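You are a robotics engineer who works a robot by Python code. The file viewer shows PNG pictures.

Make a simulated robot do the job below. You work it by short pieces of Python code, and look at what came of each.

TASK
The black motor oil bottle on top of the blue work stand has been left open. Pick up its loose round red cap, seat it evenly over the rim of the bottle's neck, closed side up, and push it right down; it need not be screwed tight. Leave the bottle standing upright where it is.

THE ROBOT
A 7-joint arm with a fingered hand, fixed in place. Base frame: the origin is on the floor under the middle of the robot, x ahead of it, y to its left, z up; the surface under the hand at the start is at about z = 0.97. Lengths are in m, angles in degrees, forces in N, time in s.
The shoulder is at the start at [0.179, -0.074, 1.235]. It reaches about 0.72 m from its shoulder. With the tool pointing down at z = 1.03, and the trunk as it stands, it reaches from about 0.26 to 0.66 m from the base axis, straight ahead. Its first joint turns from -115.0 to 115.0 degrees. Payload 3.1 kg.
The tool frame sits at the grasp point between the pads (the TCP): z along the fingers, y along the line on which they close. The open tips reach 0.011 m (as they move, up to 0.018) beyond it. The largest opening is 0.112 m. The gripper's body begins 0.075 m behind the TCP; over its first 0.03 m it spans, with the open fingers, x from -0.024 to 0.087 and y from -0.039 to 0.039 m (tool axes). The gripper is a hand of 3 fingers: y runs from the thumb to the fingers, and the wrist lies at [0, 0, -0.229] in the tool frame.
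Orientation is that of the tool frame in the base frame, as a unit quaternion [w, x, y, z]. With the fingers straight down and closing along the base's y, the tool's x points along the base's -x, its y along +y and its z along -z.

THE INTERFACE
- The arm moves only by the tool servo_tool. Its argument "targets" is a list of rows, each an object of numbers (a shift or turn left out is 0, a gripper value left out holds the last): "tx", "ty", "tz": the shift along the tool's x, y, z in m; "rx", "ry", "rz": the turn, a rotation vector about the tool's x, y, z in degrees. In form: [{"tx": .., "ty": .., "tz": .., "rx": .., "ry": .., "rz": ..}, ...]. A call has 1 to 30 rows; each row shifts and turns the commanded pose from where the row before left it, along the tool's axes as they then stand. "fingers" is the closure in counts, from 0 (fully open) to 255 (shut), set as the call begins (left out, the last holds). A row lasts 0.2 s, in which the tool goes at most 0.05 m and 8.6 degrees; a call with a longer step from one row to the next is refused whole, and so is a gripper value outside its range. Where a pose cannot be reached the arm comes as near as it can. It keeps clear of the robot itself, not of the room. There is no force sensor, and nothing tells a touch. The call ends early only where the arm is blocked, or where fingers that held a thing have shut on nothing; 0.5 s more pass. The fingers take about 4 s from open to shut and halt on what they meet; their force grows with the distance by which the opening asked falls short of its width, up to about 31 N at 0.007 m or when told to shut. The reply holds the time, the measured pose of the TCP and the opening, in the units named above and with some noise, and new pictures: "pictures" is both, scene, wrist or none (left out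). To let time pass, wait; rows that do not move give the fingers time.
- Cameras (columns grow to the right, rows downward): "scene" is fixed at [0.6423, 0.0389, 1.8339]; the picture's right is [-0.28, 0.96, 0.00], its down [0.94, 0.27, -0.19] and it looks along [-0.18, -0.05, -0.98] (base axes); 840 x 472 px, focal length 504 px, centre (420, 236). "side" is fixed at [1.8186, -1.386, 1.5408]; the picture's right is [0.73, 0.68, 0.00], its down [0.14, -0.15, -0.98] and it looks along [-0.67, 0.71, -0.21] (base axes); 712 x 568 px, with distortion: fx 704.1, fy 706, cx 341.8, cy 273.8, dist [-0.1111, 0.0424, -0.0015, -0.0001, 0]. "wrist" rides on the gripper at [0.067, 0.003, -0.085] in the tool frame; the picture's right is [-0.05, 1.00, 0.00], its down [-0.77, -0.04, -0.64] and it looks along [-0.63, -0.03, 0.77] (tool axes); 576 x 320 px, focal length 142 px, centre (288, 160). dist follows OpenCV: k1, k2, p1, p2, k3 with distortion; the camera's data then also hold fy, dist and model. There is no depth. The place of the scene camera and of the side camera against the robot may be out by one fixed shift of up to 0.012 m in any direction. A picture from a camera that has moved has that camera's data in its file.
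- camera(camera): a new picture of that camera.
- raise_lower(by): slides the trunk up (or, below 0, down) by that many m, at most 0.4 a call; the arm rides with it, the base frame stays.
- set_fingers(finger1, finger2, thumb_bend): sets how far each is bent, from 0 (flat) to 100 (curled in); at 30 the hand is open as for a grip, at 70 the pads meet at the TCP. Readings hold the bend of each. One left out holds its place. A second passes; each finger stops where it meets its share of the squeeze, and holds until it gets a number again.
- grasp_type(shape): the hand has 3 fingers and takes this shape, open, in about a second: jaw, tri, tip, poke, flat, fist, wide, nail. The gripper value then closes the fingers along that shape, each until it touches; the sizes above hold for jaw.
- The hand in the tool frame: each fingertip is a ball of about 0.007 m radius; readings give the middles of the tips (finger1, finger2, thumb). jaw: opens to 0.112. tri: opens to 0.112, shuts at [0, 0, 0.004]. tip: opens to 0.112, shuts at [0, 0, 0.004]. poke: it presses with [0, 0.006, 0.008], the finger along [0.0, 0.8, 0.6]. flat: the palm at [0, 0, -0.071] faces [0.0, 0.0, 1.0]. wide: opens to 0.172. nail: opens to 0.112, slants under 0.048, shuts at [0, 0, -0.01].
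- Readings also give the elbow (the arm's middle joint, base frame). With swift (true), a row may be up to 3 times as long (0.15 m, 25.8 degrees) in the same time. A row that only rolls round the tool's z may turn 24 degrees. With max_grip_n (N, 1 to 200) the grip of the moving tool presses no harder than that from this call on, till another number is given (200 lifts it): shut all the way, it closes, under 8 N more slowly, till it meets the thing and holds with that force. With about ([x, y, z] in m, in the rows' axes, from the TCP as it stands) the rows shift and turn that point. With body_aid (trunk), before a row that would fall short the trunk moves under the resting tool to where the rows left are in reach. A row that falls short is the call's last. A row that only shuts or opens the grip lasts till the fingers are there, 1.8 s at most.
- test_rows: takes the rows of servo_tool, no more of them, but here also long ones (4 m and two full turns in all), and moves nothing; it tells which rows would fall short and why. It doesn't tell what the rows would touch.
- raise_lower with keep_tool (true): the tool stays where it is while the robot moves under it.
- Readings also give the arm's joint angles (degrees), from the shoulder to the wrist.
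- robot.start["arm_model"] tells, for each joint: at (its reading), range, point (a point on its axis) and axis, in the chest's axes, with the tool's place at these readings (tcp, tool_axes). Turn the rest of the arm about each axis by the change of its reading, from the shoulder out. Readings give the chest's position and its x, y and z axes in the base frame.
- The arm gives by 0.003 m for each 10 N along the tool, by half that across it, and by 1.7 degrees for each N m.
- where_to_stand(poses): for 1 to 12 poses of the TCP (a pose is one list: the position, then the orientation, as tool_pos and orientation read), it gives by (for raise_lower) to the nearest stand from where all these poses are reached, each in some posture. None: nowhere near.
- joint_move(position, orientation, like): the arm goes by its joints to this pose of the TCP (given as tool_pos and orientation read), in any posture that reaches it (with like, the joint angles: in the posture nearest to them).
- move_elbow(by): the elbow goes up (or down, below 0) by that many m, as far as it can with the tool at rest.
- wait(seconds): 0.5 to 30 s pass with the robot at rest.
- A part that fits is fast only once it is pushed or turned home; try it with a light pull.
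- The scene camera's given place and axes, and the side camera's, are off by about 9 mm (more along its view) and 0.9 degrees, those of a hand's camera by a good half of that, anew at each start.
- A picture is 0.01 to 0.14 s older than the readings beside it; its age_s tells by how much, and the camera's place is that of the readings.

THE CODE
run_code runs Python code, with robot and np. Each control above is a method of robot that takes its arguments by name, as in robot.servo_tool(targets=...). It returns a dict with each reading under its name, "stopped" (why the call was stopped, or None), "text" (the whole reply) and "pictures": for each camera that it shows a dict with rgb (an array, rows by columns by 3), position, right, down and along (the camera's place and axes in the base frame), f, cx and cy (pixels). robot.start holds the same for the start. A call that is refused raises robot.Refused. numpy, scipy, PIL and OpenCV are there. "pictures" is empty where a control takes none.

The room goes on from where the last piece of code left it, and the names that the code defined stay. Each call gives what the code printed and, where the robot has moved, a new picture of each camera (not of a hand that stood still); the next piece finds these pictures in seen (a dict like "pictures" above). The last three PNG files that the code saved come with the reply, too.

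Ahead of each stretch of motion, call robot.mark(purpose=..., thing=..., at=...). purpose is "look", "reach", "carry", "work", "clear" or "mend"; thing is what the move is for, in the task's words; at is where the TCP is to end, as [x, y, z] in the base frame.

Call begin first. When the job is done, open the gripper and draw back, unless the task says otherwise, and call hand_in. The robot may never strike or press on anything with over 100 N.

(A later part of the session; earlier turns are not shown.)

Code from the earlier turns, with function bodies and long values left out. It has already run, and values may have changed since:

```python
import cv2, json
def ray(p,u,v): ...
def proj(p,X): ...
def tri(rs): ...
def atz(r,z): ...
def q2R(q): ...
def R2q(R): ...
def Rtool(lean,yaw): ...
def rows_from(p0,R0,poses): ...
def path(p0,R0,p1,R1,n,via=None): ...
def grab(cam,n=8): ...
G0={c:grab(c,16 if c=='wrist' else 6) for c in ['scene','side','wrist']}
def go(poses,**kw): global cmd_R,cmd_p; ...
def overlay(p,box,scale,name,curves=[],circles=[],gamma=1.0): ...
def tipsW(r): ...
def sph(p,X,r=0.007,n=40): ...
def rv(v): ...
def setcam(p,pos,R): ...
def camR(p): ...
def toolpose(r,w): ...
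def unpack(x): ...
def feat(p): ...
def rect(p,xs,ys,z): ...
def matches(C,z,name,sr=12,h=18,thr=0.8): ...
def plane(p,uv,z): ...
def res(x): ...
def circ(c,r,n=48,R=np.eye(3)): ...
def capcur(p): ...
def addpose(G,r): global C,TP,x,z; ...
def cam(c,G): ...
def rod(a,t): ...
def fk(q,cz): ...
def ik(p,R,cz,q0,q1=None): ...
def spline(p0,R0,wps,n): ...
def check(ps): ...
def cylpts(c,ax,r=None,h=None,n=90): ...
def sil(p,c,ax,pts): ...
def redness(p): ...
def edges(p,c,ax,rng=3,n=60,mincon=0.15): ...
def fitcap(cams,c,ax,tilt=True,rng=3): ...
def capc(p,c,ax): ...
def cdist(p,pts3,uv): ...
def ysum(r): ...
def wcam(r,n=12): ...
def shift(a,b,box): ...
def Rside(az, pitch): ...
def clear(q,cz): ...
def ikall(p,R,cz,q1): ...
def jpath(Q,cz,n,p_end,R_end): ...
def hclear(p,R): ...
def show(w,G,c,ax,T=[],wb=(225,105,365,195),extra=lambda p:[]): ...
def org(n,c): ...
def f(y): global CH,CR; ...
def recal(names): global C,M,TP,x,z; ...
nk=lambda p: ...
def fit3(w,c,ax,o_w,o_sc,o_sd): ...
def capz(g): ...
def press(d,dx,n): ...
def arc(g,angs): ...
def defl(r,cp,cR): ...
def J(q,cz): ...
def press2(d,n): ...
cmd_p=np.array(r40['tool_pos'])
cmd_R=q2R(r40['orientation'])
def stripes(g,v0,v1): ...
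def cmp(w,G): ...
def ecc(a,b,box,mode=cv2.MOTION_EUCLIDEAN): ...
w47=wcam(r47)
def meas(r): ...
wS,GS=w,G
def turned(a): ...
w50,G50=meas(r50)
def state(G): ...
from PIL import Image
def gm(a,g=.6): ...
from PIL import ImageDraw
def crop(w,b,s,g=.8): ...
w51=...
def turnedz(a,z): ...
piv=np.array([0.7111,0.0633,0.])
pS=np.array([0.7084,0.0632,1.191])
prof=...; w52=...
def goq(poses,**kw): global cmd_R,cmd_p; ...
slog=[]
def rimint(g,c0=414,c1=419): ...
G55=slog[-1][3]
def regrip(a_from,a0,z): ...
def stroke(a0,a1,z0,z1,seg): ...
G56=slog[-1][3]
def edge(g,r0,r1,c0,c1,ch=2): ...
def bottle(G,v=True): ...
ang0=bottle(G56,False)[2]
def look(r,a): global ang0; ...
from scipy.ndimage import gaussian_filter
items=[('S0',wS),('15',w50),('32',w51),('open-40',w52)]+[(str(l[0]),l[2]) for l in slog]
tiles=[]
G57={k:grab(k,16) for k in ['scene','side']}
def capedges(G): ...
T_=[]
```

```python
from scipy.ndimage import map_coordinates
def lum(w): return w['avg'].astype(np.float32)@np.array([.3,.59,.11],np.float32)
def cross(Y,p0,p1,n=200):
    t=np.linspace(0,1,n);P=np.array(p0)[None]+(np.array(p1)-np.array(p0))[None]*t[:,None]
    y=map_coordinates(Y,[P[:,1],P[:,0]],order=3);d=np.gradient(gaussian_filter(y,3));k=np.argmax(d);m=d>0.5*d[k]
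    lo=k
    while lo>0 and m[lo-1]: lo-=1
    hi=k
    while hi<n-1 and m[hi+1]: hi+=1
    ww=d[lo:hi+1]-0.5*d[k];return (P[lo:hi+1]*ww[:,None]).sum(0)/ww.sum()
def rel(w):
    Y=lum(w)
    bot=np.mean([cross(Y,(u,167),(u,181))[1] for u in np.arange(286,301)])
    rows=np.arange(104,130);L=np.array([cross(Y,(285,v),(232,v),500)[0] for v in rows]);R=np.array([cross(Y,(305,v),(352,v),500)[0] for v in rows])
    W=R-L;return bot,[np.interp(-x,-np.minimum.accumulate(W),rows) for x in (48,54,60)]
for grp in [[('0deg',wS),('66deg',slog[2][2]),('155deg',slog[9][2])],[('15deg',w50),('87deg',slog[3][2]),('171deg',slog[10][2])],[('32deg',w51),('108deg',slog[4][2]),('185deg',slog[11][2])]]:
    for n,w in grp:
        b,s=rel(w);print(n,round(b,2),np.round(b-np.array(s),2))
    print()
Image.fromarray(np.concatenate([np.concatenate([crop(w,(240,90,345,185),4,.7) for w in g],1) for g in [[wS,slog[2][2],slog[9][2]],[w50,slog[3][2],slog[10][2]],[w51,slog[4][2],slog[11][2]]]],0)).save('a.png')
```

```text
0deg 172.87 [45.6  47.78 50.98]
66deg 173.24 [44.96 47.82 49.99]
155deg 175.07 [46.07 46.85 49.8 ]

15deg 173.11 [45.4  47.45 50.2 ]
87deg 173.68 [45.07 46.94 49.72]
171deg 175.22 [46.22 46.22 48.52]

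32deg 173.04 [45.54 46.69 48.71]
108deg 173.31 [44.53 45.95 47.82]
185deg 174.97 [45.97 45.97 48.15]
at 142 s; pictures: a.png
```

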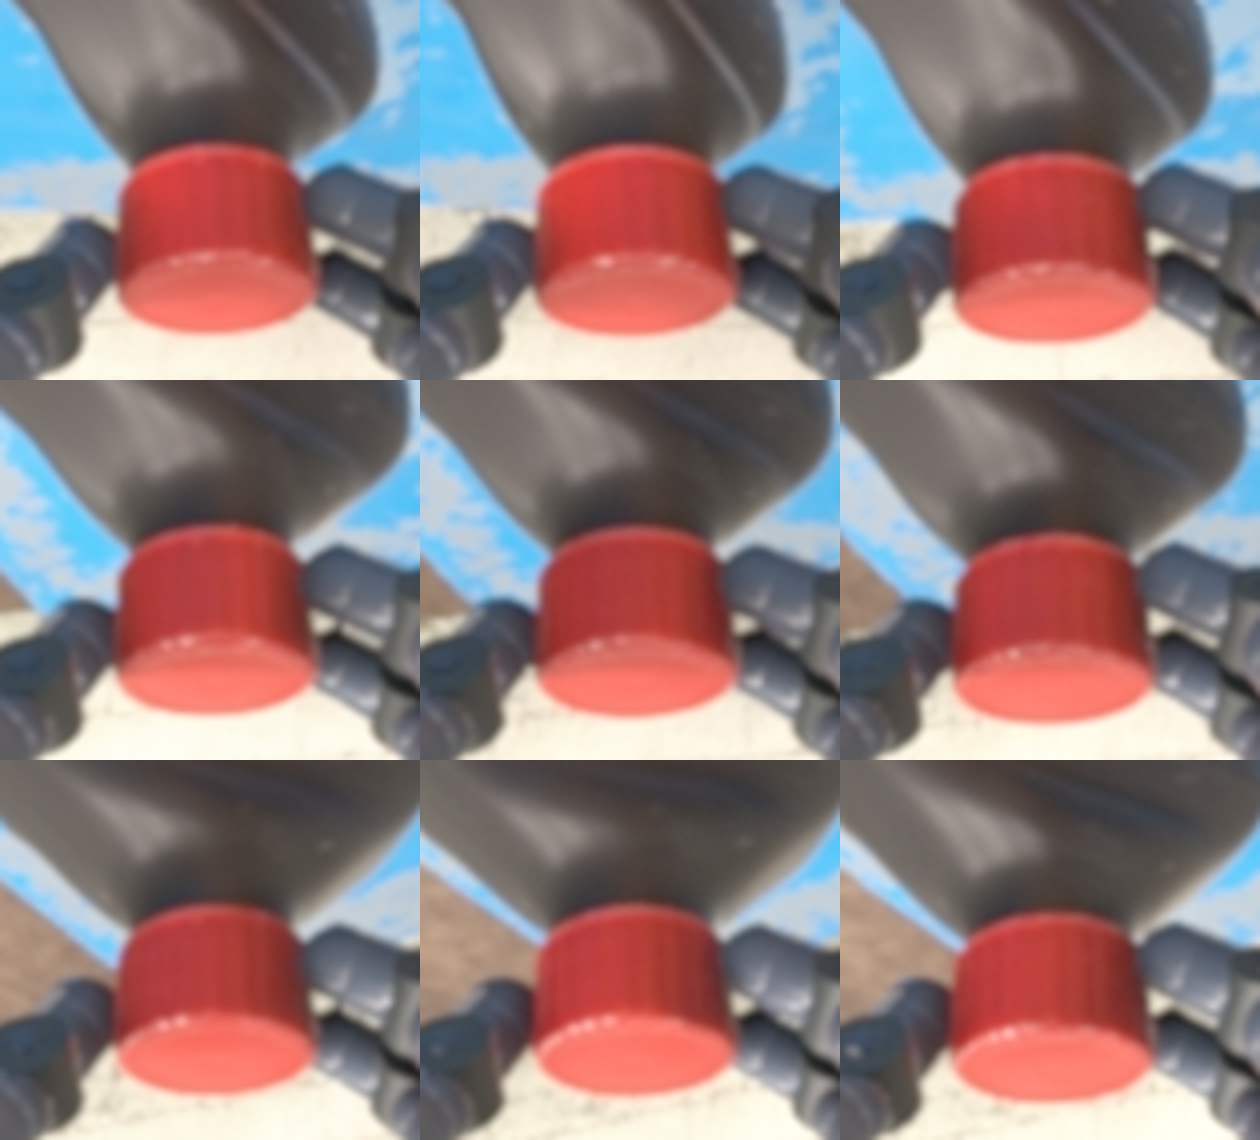

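```python
zpull=1.1920
robot.mark(purpose='work',thing='red cap',at=[float(x) for x in turnedz(38,zpull)[0]])
r=goq([turnedz(38,1.190),turnedz(38,zpull)])
look(r,38);G58=slog[-1][3];prof(['G57','G58'])
print('label',shift(G57['side'],G58['side'],(394,300,434,334)),'shoulder',shift(G57['side'],G58['side'],(388,272,440,300)),'cap',shift(G57['side'],G58['side'],(409,253,419,268)))
Image.fromarray(np.concatenate([crop(globals()[n]['side'],(402,248,428,274),16,.8) for n in ['G41','G57','G58']],1)).save('a.png')
Image.fromarray(np.concatenate([crop(l[2],(240,90,345,185),6,.7) for l in slog[-2:]],1)).save('b.png')
print(rel(slog[-2][2]),rel(slog[-1][2]))
```

```text
t 142.3 stopped None tcp [0.7119, 0.0643, 1.1907] open 0.034 err [ 0.003  -0.0006 -0.0013] [0.21 0.48 0.26]
  a 38 rim 265.43 265.48 in hand [-1.308  1.489 -0.525] tilt -0.0028
  bottle mm: top -1.0 bottom -2.0, turn -9.4 deg [-0.7 -1.3 -1.8 -2.2 -6.2 -5.4]
G57 top G [ 57. 147. 189. 131.  70.  69.  54.  37.  38.]  rim R [160. 157. 150. 145.  87.  49.  42.  44.  47.] 265.39
G58 top G [ 57. 146. 185. 123.  64.  65.  59.  37.  37.]  rim R [166. 163. 157. 152.  95.  53.  46.  50.  55.] 265.43
label [ 0.2  -0.01  0.99] shoulder [ 0.56 -0.2   0.98] cap [0.56 0.25 1.  ]
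(np.float64(174.97195953635548), [np.float64(129.0), np.float64(129.0), np.float64(126.81896204863507)]) (np.float64(173.66897713522525), [np.float64(129.0), np.float64(128.18484209388225), np.float64(125.50668338642403)])
at 142 s; pictures: scene, wrist, side, a.png, b.png
```

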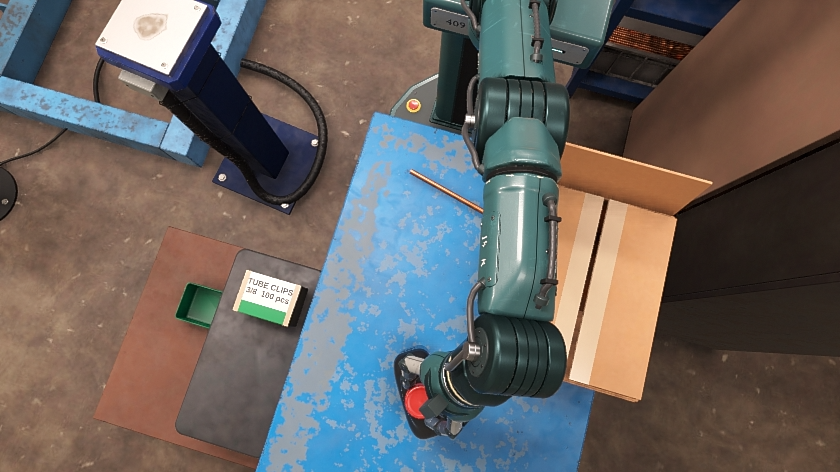

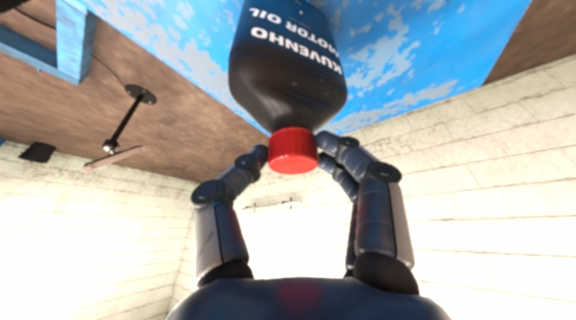

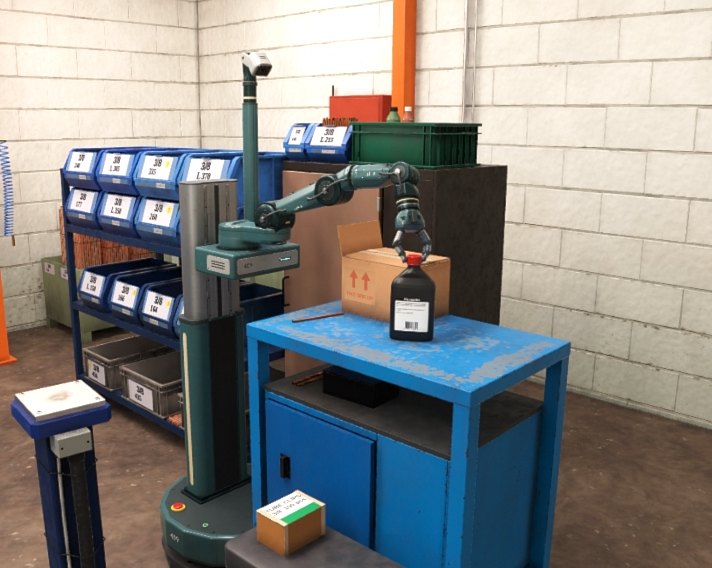

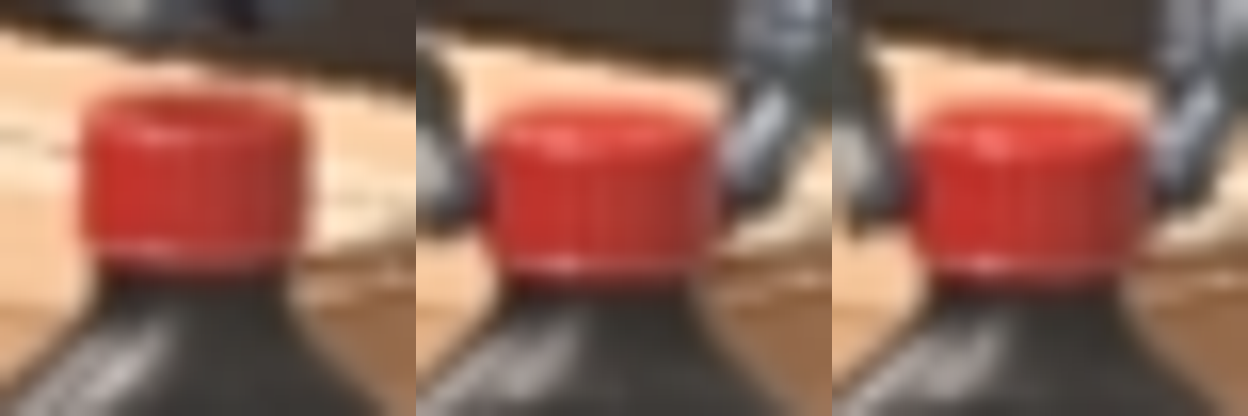

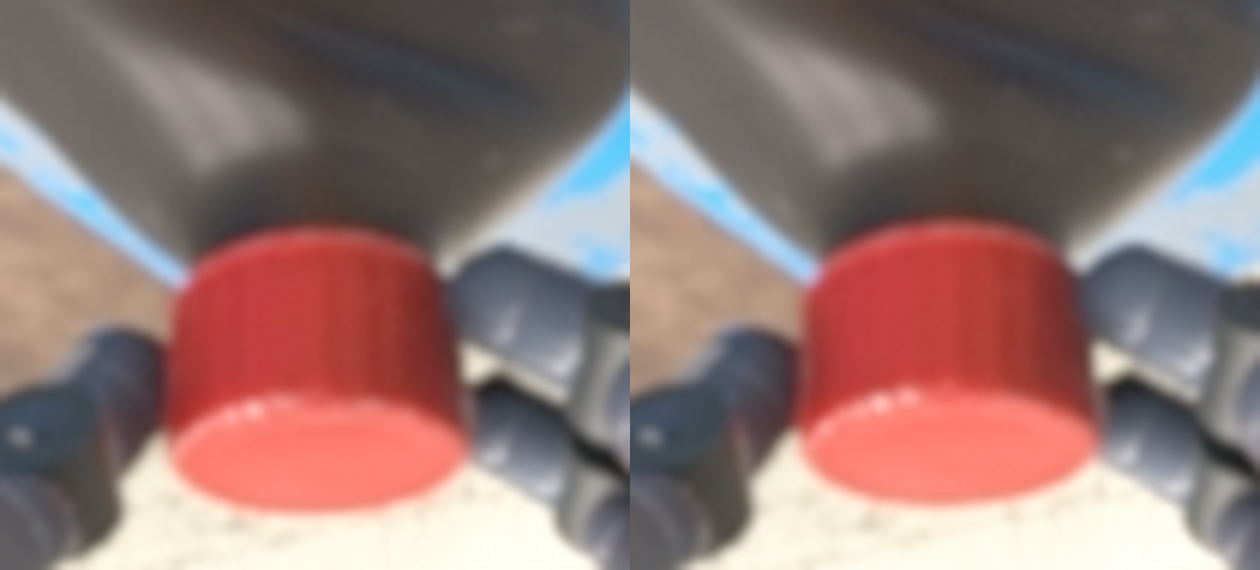

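```python
p_=cmd_p+np.array([-0.0015,0.0005,0.0024])
robot.mark(purpose='work',thing='red cap',at=[float(x) for x in p_])
r=goq([(p_,cmd_R)])
look(r,38);G59=slog[-1][3];prof(['G57','G58','G59'])
print('label',shift(G57['side'],G59['side'],(394,300,434,334)),'shoulder',shift(G57['side'],G59['side'],(388,272,440,300)),'cap',shift(G57['side'],G59['side'],(409,253,419,268)),'bottom',shift(G57['side'],G59['side'],(388,333,436,346)))
Image.fromarray(np.concatenate([crop(globals()[n]['side'],(380,245,445,350),7,.7) for n in ['G57','G58','G59']],1)).save('a.png')
Image.fromarray(np.concatenate([crop(l[2],(240,90,345,185),6,.7) for l in slog[-2:]],1)).save('b.png')
for l in slog[-3:]:
    b,s=rel(l[2]);print(round(b,2),np.round(b-np.array(s),2))
```

```text
t 142.9 stopped None tcp [0.7109, 0.0662, 1.1929] open 0.0341 err [ 0.0035  0.0008 -0.0015] [0.21 0.48 0.26]
  a 38 rim 265.38 265.42 in hand [-0.911 -1.795  1.373] tilt -0.0031
  bottle mm: top -1.0 bottom -2.0, turn -9.5 deg [-0.7 -1.3 -1.8 -2.1 -6.3 -5.5]
G57 top G [ 57. 147. 189. 131.  70.  69.  54.  37.  38.]  rim R [160. 157. 150. 145.  87.  49.  42.  44.  47.] 265.39
G58 top G [ 57. 146. 185. 123.  64.  65.  59.  37.  37.]  rim R [166. 163. 157. 152.  95.  53.  46.  50.  55.] 265.43
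G59 top G [ 57. 145. 185. 123.  65.  68.  58.  38.  38.]  rim R [166. 162. 157. 154.  90.  51.  46.  51.  55.] 265.38
label [ 0.19 -0.02  0.99] shoulder [ 0.52 -0.24  0.98] cap [0.55 0.23 1.  ] bottom [0.25 0.01 0.99]
174.97 [45.97 45.97 48.15]
173.67 [44.67 45.48 48.16]
170.2 [43.41 44.64 47.57]
at 143 s; pictures: scene, wrist, side, a.png, b.png
```

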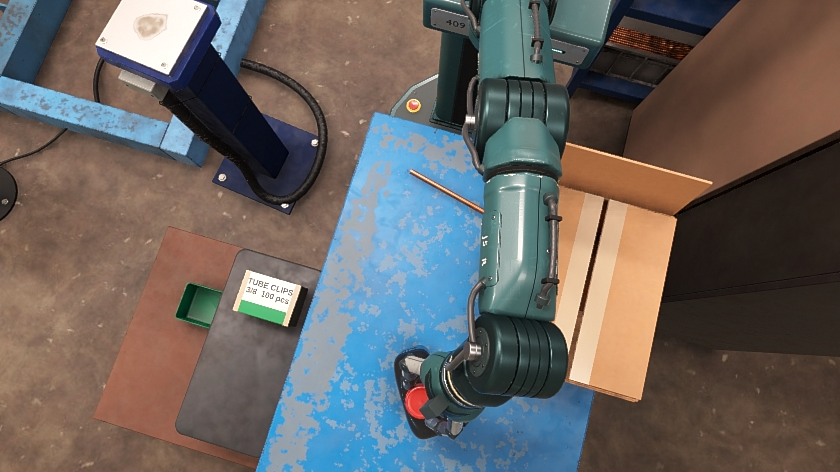

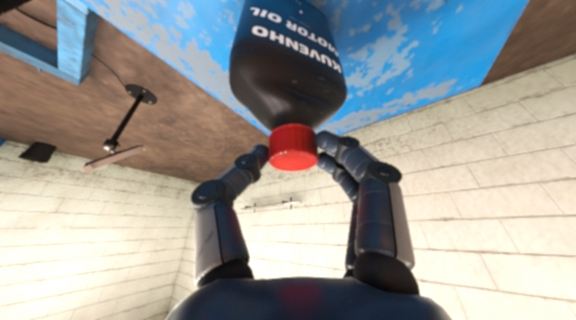

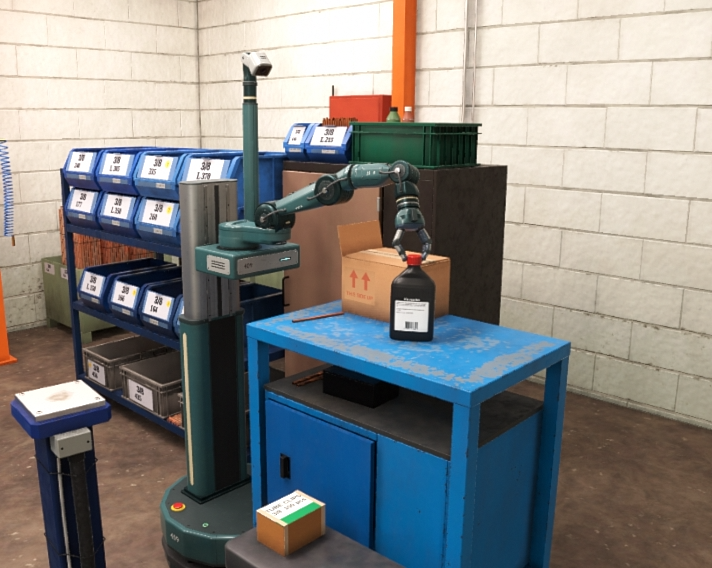

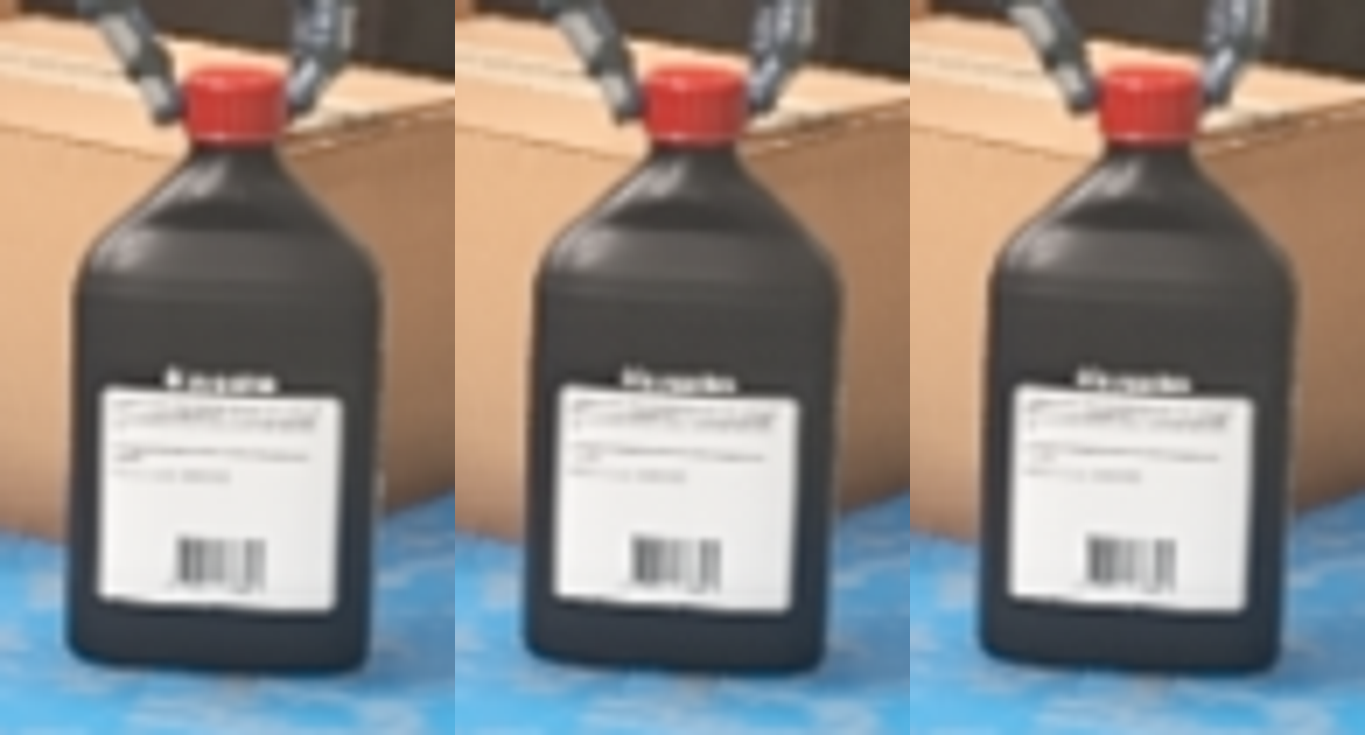

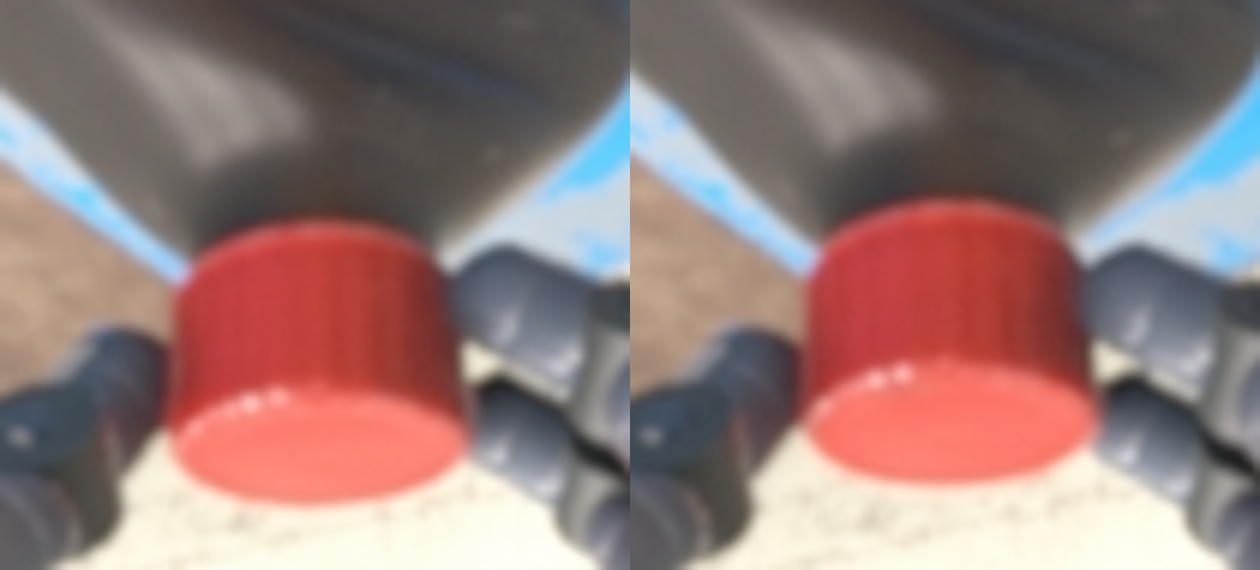

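```python
def setpiv(x,y):
    global piv,pS
    piv=np.array([x,y,0.]);pS=np.array([x-0.0027,y-0.0001,1.191])
setpiv(0.7098,0.0629)
n=10
ps=[(cmd_p.copy(),cmd_R)]*2+[turnedz(a,cmd_p[2]+(1.1928-cmd_p[2])*i/n) for i,a in enumerate(np.linspace(35,-44,n+1))]
if check(ps):
    robot.mark(purpose='reach',thing='red cap',at=[float(x) for x in ps[-1][0]])
    r=goq(ps,fingers=152,max_grip_n=200)
    look(r,-44)
    print(ecc(slog[0][2],slog[-1][2],(264,120,326,182),cv2.MOTION_AFFINE))
    G60=slog[-1][3]
    Image.fromarray(np.concatenate([crop(l[2],(240,100,350,185),4,.7) for l in [slog[0],slog[5],slog[-1]]],1)).save('a.png')
    Image.fromarray(np.concatenate([crop(l[3]['scene'],(395,375,460,445),7,.7) for l in [slog[0],slog[5],slog[-1]]],1)).save('b.png')
```

```text
max step 0.001 7.9
every row is in reach
fingertips at the last pose, as now bent (base frame): [[0.688, 0.07, 1.183], [0.699, 0.084, 1.192], [0.728, 0.045, 1.189]]
t 146.8 stopped None tcp [0.7095, 0.06, 1.1921] open 0.0452 err [ 0.0016 -0.001  -0.0007] [0.36 0.53 0.13]
  a -44 rim 255.35 265.59 in hand [-0.447 -1.651 -1.458] tilt -0.0029
  bottle mm: top -2.3 bottom -2.4, turn -8.8 deg [-2.5 -2.1 -2.1 -2.7 -6.7 -6. ]
[ 0.031 -1.806 -1.385  0.985]
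at 147 s; pictures: scene, wrist, side, a.png, b.png
```

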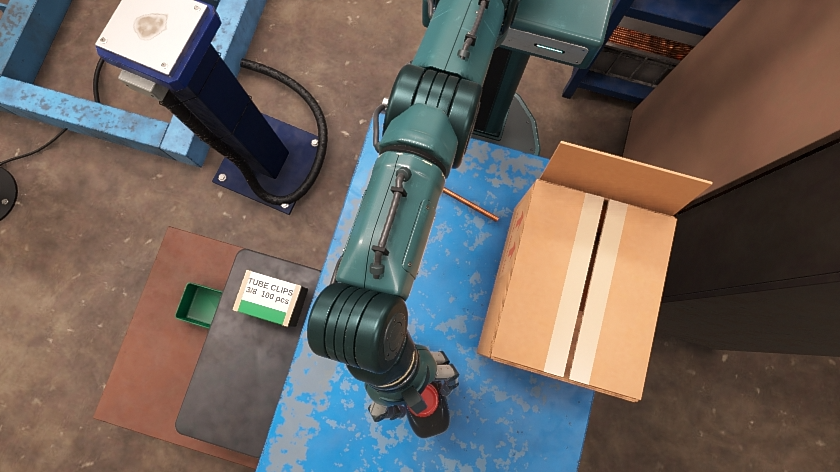

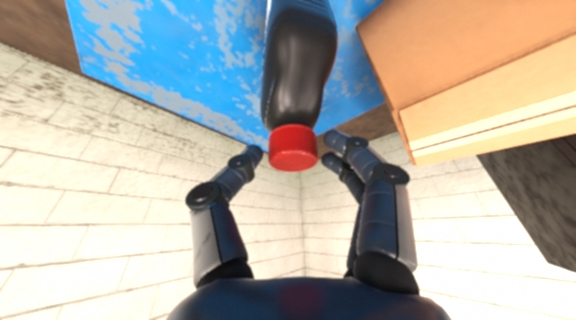

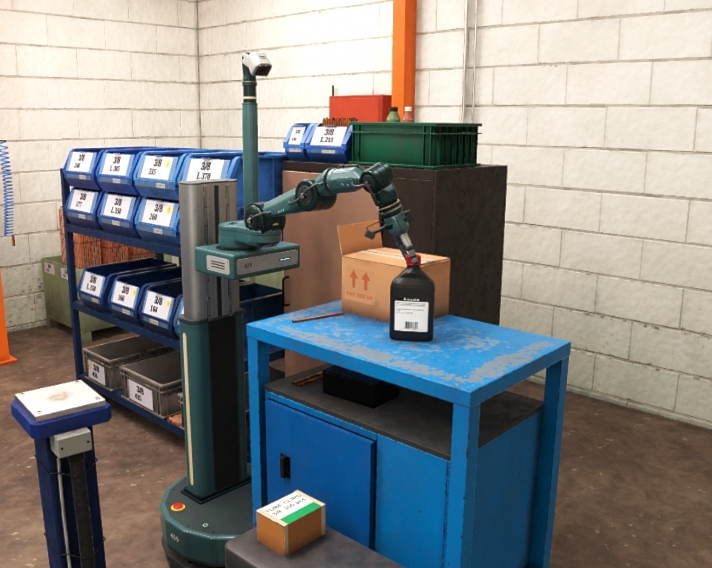

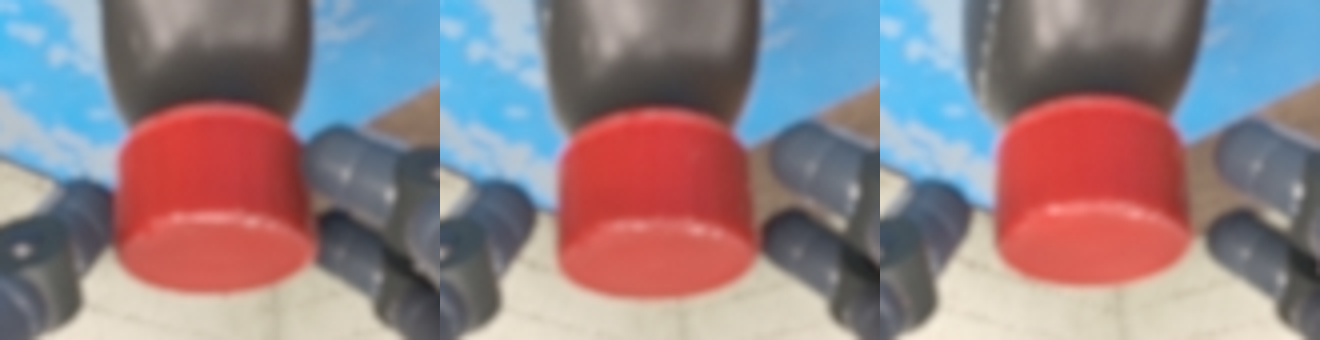

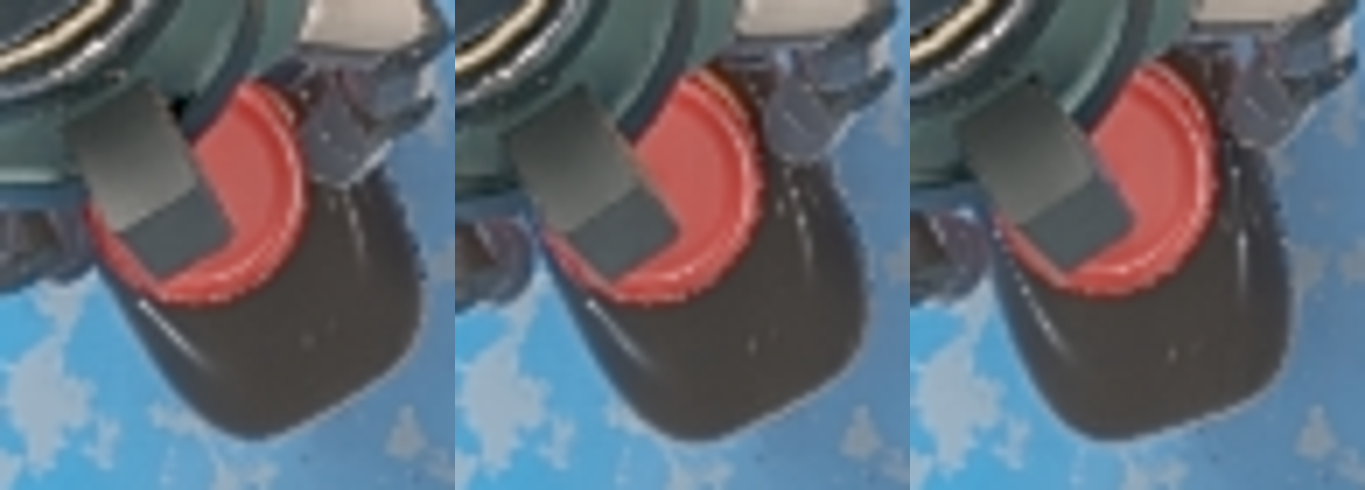

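```python
robot.mark(purpose='reach',thing='red cap',at=[float(x) for x in turnedz(-44,1.1912)[0]])
r=goq([turnedz(-44,1.1912)]*4,fingers=195,max_grip_n=5.5)
if look(r,-44) and 0.032<r['opening']<0.0362:
    setpiv(0.7112,0.0635)
    stroke(-44,38,1.1884,1.1868,6)
G61=slog[-1][3];prof(['G57','G61'])
Image.fromarray(np.concatenate([crop(globals()[n]['side'],(402,248,428,274),16,.8) for n in ['G41','G57','G61']],1)).save('a.png')
Image.fromarray(np.concatenate([crop(l[2],(250,100,335,185),4,.7) for l in slog[-4:]],1)).save('b.png')
```

```text
t 147.8 stopped None tcp [0.7097, 0.063, 1.191] open 0.0332 err [ 0.0018  0.002  -0.0002] [ 0.4   0.57 -0.12]
  a -44 rim 255.62 262.22 in hand [-1.378 -0.812 -1.774] tilt -0.0025
  bottle mm: top -2.3 bottom -2.4, turn -8.8 deg [-2.5 -2.1 -2.1 -2.6 -6.7 -6. ]
t 148.8 stopped None tcp [0.7096, 0.0623, 1.1883] open 0.034 err [0.0007 0.0002 0.0002] [0.54 0.09 0.3 ]
  a -30.3 rim 265.42 265.46 in hand [-1.838  0.197 -0.853] tilt -0.0015
  bottle mm: top -2.3 bottom -2.4, turn -8.7 deg [-2.5 -2.1 -2.1 -2.8 -6.7 -6. ]
t 149.5 stopped None tcp [0.7094, 0.0627, 1.1879] open 0.0341 err [0.0008 0.0001 0.    ] [ 0.56 -0.12  0.38]
  a -16.7 rim 265.51 265.51 in hand [-1.909  0.545 -0.442] tilt -0.001
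  bottle mm: top -2.3 bottom -2.4, turn -8.8 deg [-2.5 -2.1 -2.1 -2.7 -6.7 -6. ]
t 150.2 stopped None tcp [0.7081, 0.0627, 1.1895] open 0.0341 err [-0.0004 -0.0006  0.0019] [ 0.4  -0.13  0.28]
  a -3.0 rim 265.51 265.50 in hand [-1.498  0.84   0.011] tilt -0.0011
  bottle mm: top -2.3 bottom -2.4, turn -8.8 deg [-2.5 -2.1 -2.1 -2.7 -6.7 -6. ]
t 150.9 stopped None tcp [0.7092, 0.0639, 1.1879] open 0.0341 err [ 0.0007 -0.      0.0006] [ 0.46 -0.21  0.33]
  a 10.7 rim 265.65 265.79 in hand [-1.331  0.928 -0.981] tilt -0.0011
  bottle mm: top -2.3 bottom -2.4, turn -8.9 deg [-2.5 -2.1 -2.1 -2.6 -6.7 -6. ]
t 151.6 stopped None tcp [0.7092, 0.0654, 1.1886] open 0.0341 err [0.0005 0.0009 0.0015] [ 0.28 -0.17  0.27]
  a 24.3 rim 265.74 265.85 in hand [-1.717  0.968 -0.258] tilt -0.0018
  bottle mm: top -2.3 bottom -2.4, turn -8.9 deg [-2.5 -2.1 -2.1 -2.6 -6.7 -6. ]
t 152.5 stopped None tcp [0.7108, 0.0652, 1.1891] open 0.0342 err [0.0018 0.0001 0.0023] [0.17 0.03 0.42]
  a 38.0 rim 266.15 266.15 in hand [-2.521  1.979 -0.168] tilt -0.0021
  bottle mm: top -2.8 bottom -2.2, turn -9.3 deg [-2.7 -2.8 -3.2 -1.3 -3.9 -9.5]
G57 top G [ 57. 147. 189. 131.  70.  69.  54.  37.  38.]  rim R [160. 157. 150. 145.  87.  49.  42.  44.  47.] 265.39
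G61 top G [ 57. 144. 188. 158.  90.  56.  77.  45.  37.]  rim R [163. 160. 155. 147. 136.  72.  48.  46.  48.] 266.15
at 152 s; pictures: scene, wrist, side, a.png, b.png
```

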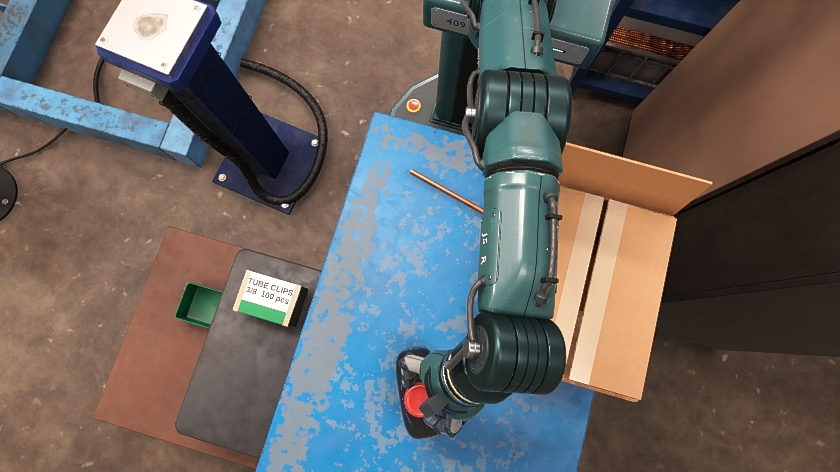

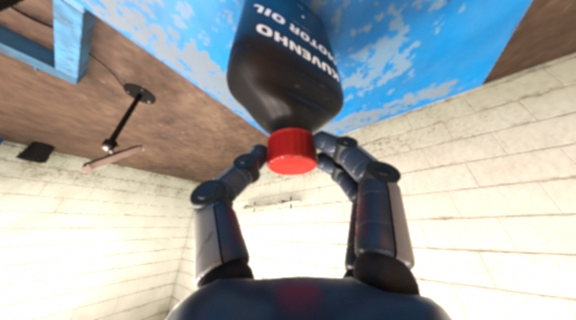

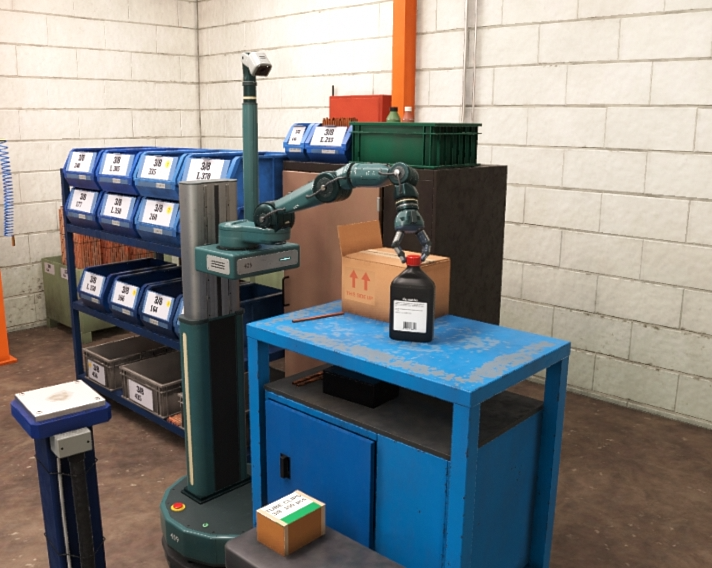

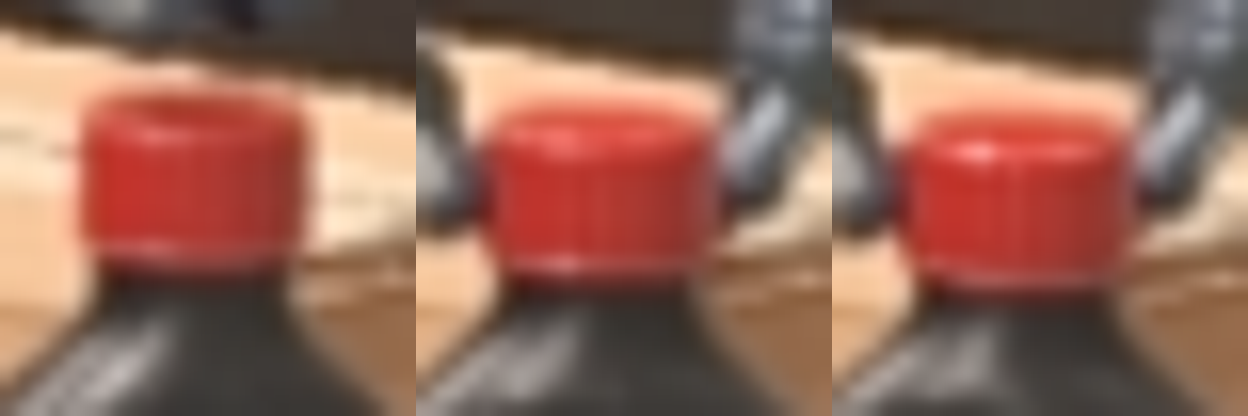

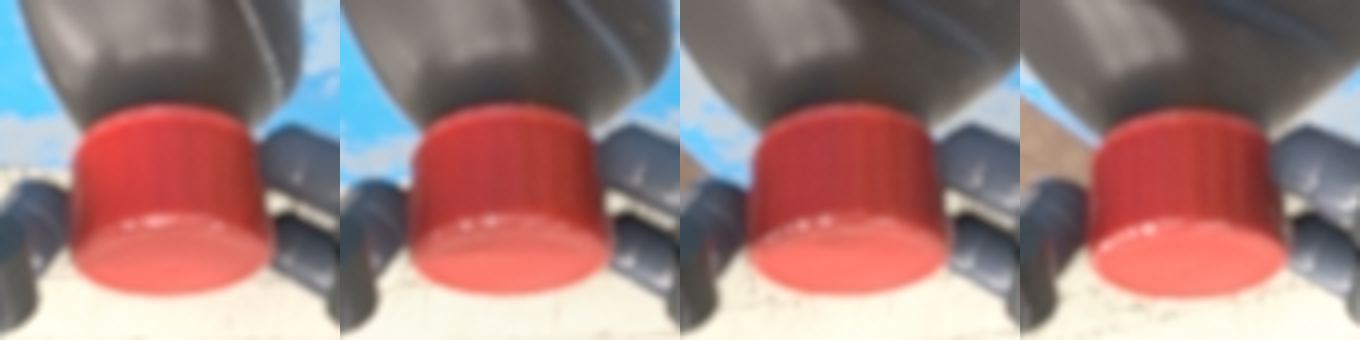

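```python
G61={k:grab(k,12) for k in ['scene','side']}
def bottle(G,v=True):
    def m(g): return np.array([edge(g,288,300,385,396,0),edge(g,288,300,431,442,0),edge(g,332,338,385,394),edge(g,332,338,429,440),edge(g,322,328,390,401,0),edge(g,304,328,422,432,0)])
    d=(m(G['side'])-m(G0['side']))*2.63
    top=d[:2].mean();bot=d[2:4].mean();lab=d[4:].mean();ang=np.degrees(np.arcsin((lab-(top*.4+bot*.6))/22))
    if v: print('  bottle mm: top %.1f bottom %.1f, turn %.1f deg'%(top,bot,ang),d.round(1))
    return top,bot,ang
for g in [G55,G56,G60,slog[-2][3],G61]: bottle(g)
Image.fromarray(np.concatenate([crop(g['scene'],(380,335,470,450),5,.6) for g in [G0,slog[-2][3],G61]],1)).save('a.png')
Image.fromarray(np.concatenate([crop(g['side'],(380,245,445,350),7,.7) for g in [G0,slog[-2][3],G61]],1)).save('b.png')
for g in [G0,G55,G57,slog[-2][3],G61]:
    rows=[r_ for r_ in list(range(372,392))+list(range(420,428))]
    us=[edge(g['scene'],r_,r_+1,384,418 if r_>400 else 404,2) for r_ in rows]
    k=np.polyfit(rows,us,1);print('left side angle',round(np.degrees(np.arctan(k[0])),1),'res',np.std(np.polyval(k,rows)-us).round(2))
```

```text
bottle mm: top -0.2 bottom -0.2, turn -2.5 deg [-0.1 -0.2 -0.2 -0.1 -1.6 -0.7]
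  bottle mm: top -2.4 bottom -2.4, turn -6.2 deg [-2.5 -2.2 -2.5 -2.3 -5.5 -4. ]
  bottle mm: top -2.3 bottom -2.3, turn -10.7 deg [-2.5 -2.1 -2.  -2.6 -6.8 -6. ]
  bottle mm: top -2.3 bottom -2.3, turn -10.8 deg [-2.5 -2.1 -2.  -2.6 -6.8 -6. ]
  bottle mm: top -2.8 bottom -2.2, turn -17.9 deg [-2.7 -2.8 -3.  -1.3 -8.8 -9.5]
left side angle 25.6 res 2.34
left side angle 25.3 res 0.86
left side angle 17.8 res 0.9
left side angle 14.7 res 1.43
left side angle 6.5 res 2.08
at 152 s; pictures: a.png, b.png
```

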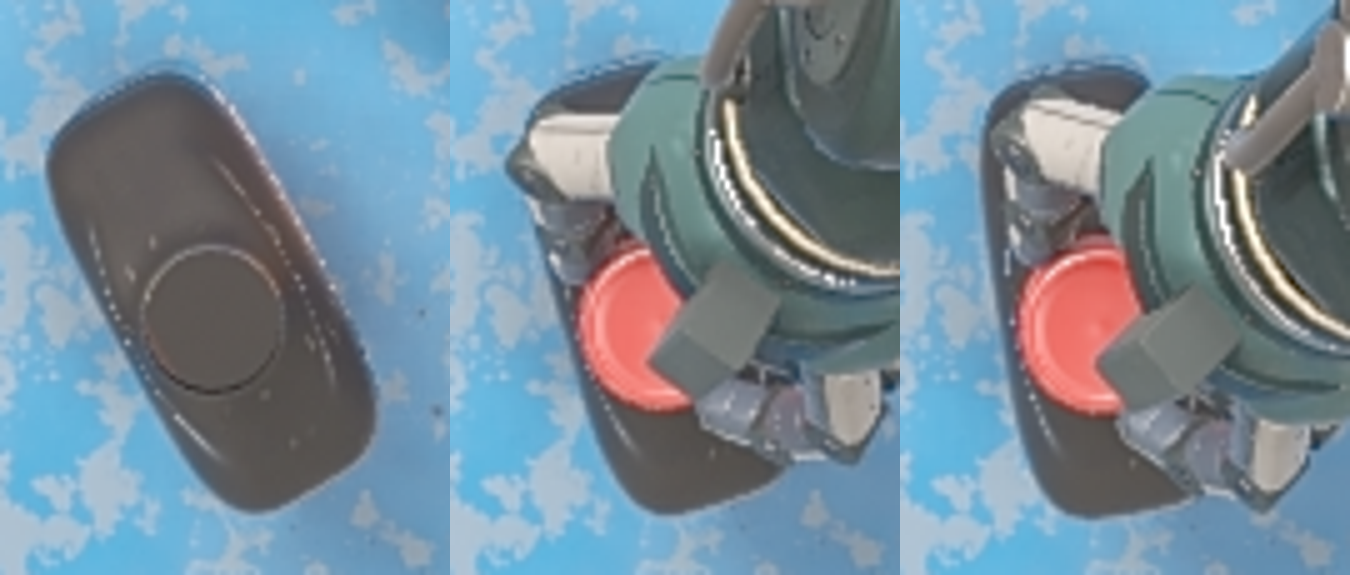

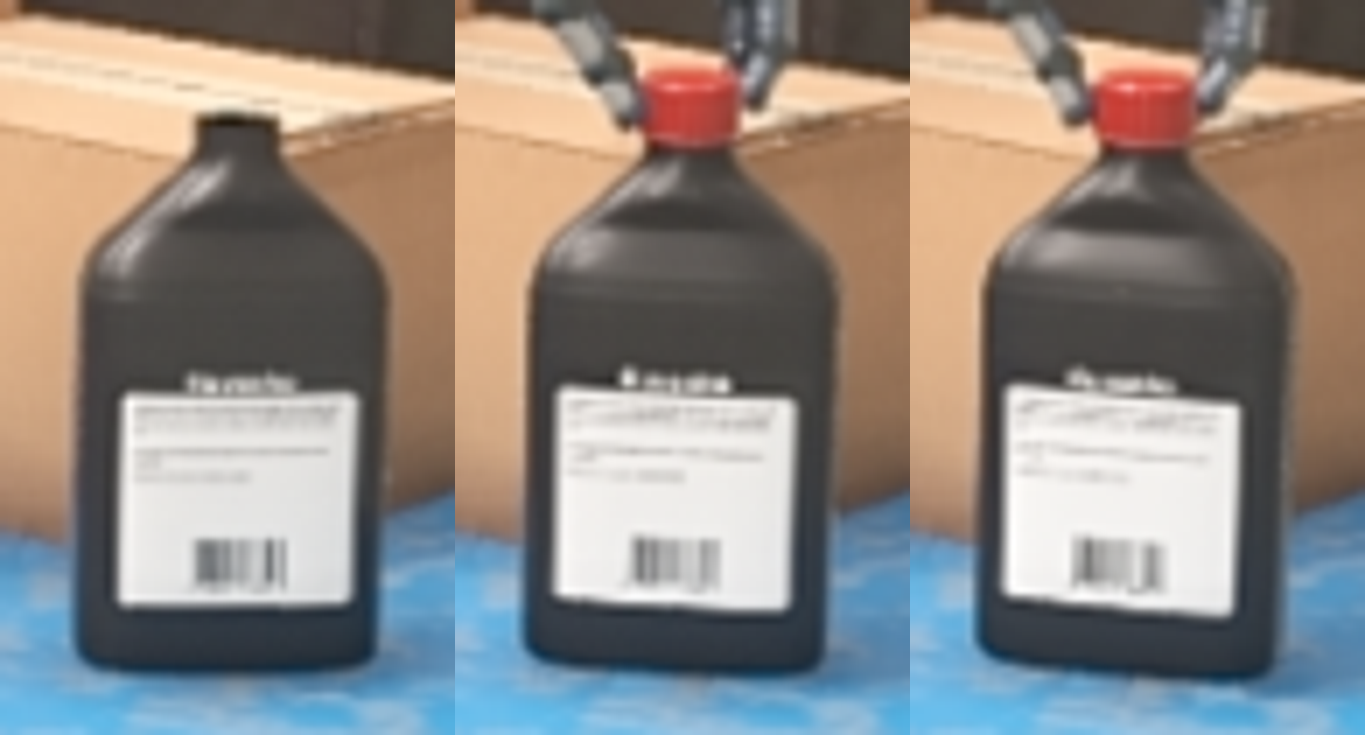

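```python
def sang(G):
    rows=list(range(372,392))+list(range(420,428))
    us=[edge(G['scene'],r_,r_+1,384,418 if r_>400 else 404,2) for r_ in rows]
    return round(np.degrees(np.arctan(np.polyfit(rows,us,1)[0]))-26,1)
ang0=bottle(G61,False)[2]
setpiv(0.7096,0.0637)
ps=[turnedz(38,1.1895),turnedz(37,1.1915)]+[turnedz(a,1.1918) for a in [33,28,23,19]]
robot.mark(purpose='mend',thing='motor oil bottle',at=[float(x) for x in ps[-1][0]])
r=goq(ps);look(r,19);G62=slog[-1][3];print(sang(G62));prof(['G61','G62'])
Image.fromarray(np.concatenate([crop(g['scene'],(380,335,470,450),5,.6) for g in [G0,G61,G62]],1)).save('a.png')
Image.fromarray(np.concatenate([crop(g['side'],(380,245,445,350),7,.7) for g in [G0,G61,G62]],1)).save('b.png')
```

```text
t 154.7 stopped None tcp [0.7089, 0.0621, 1.192] open 0.0338 err [ 0.0019 -0.0024  0.0002] [ 0.04  0.41 -0.39]
  a 19 rim 266.09 266.07 in hand [-1.903 -1.475  1.695] tilt -0.0033
  bottle mm: top -2.5 bottom -2.9, turn -2.8 deg [-2.7 -2.4 -3.  -2.8 -4.4 -3.2]
-1.9
G61 top G [ 57. 144. 188. 159.  90.  56.  77.  45.  36.]  rim R [163. 161. 155. 147. 136.  72.  48.  46.  48.] 266.15
G62 top G [ 57. 142. 176. 140.  85.  62.  71.  40.  35.]  rim R [157. 155. 149. 142. 129.  67.  46.  44.  44.] 266.09
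at 155 s; pictures: scene, wrist, side, a.png, b.png
```

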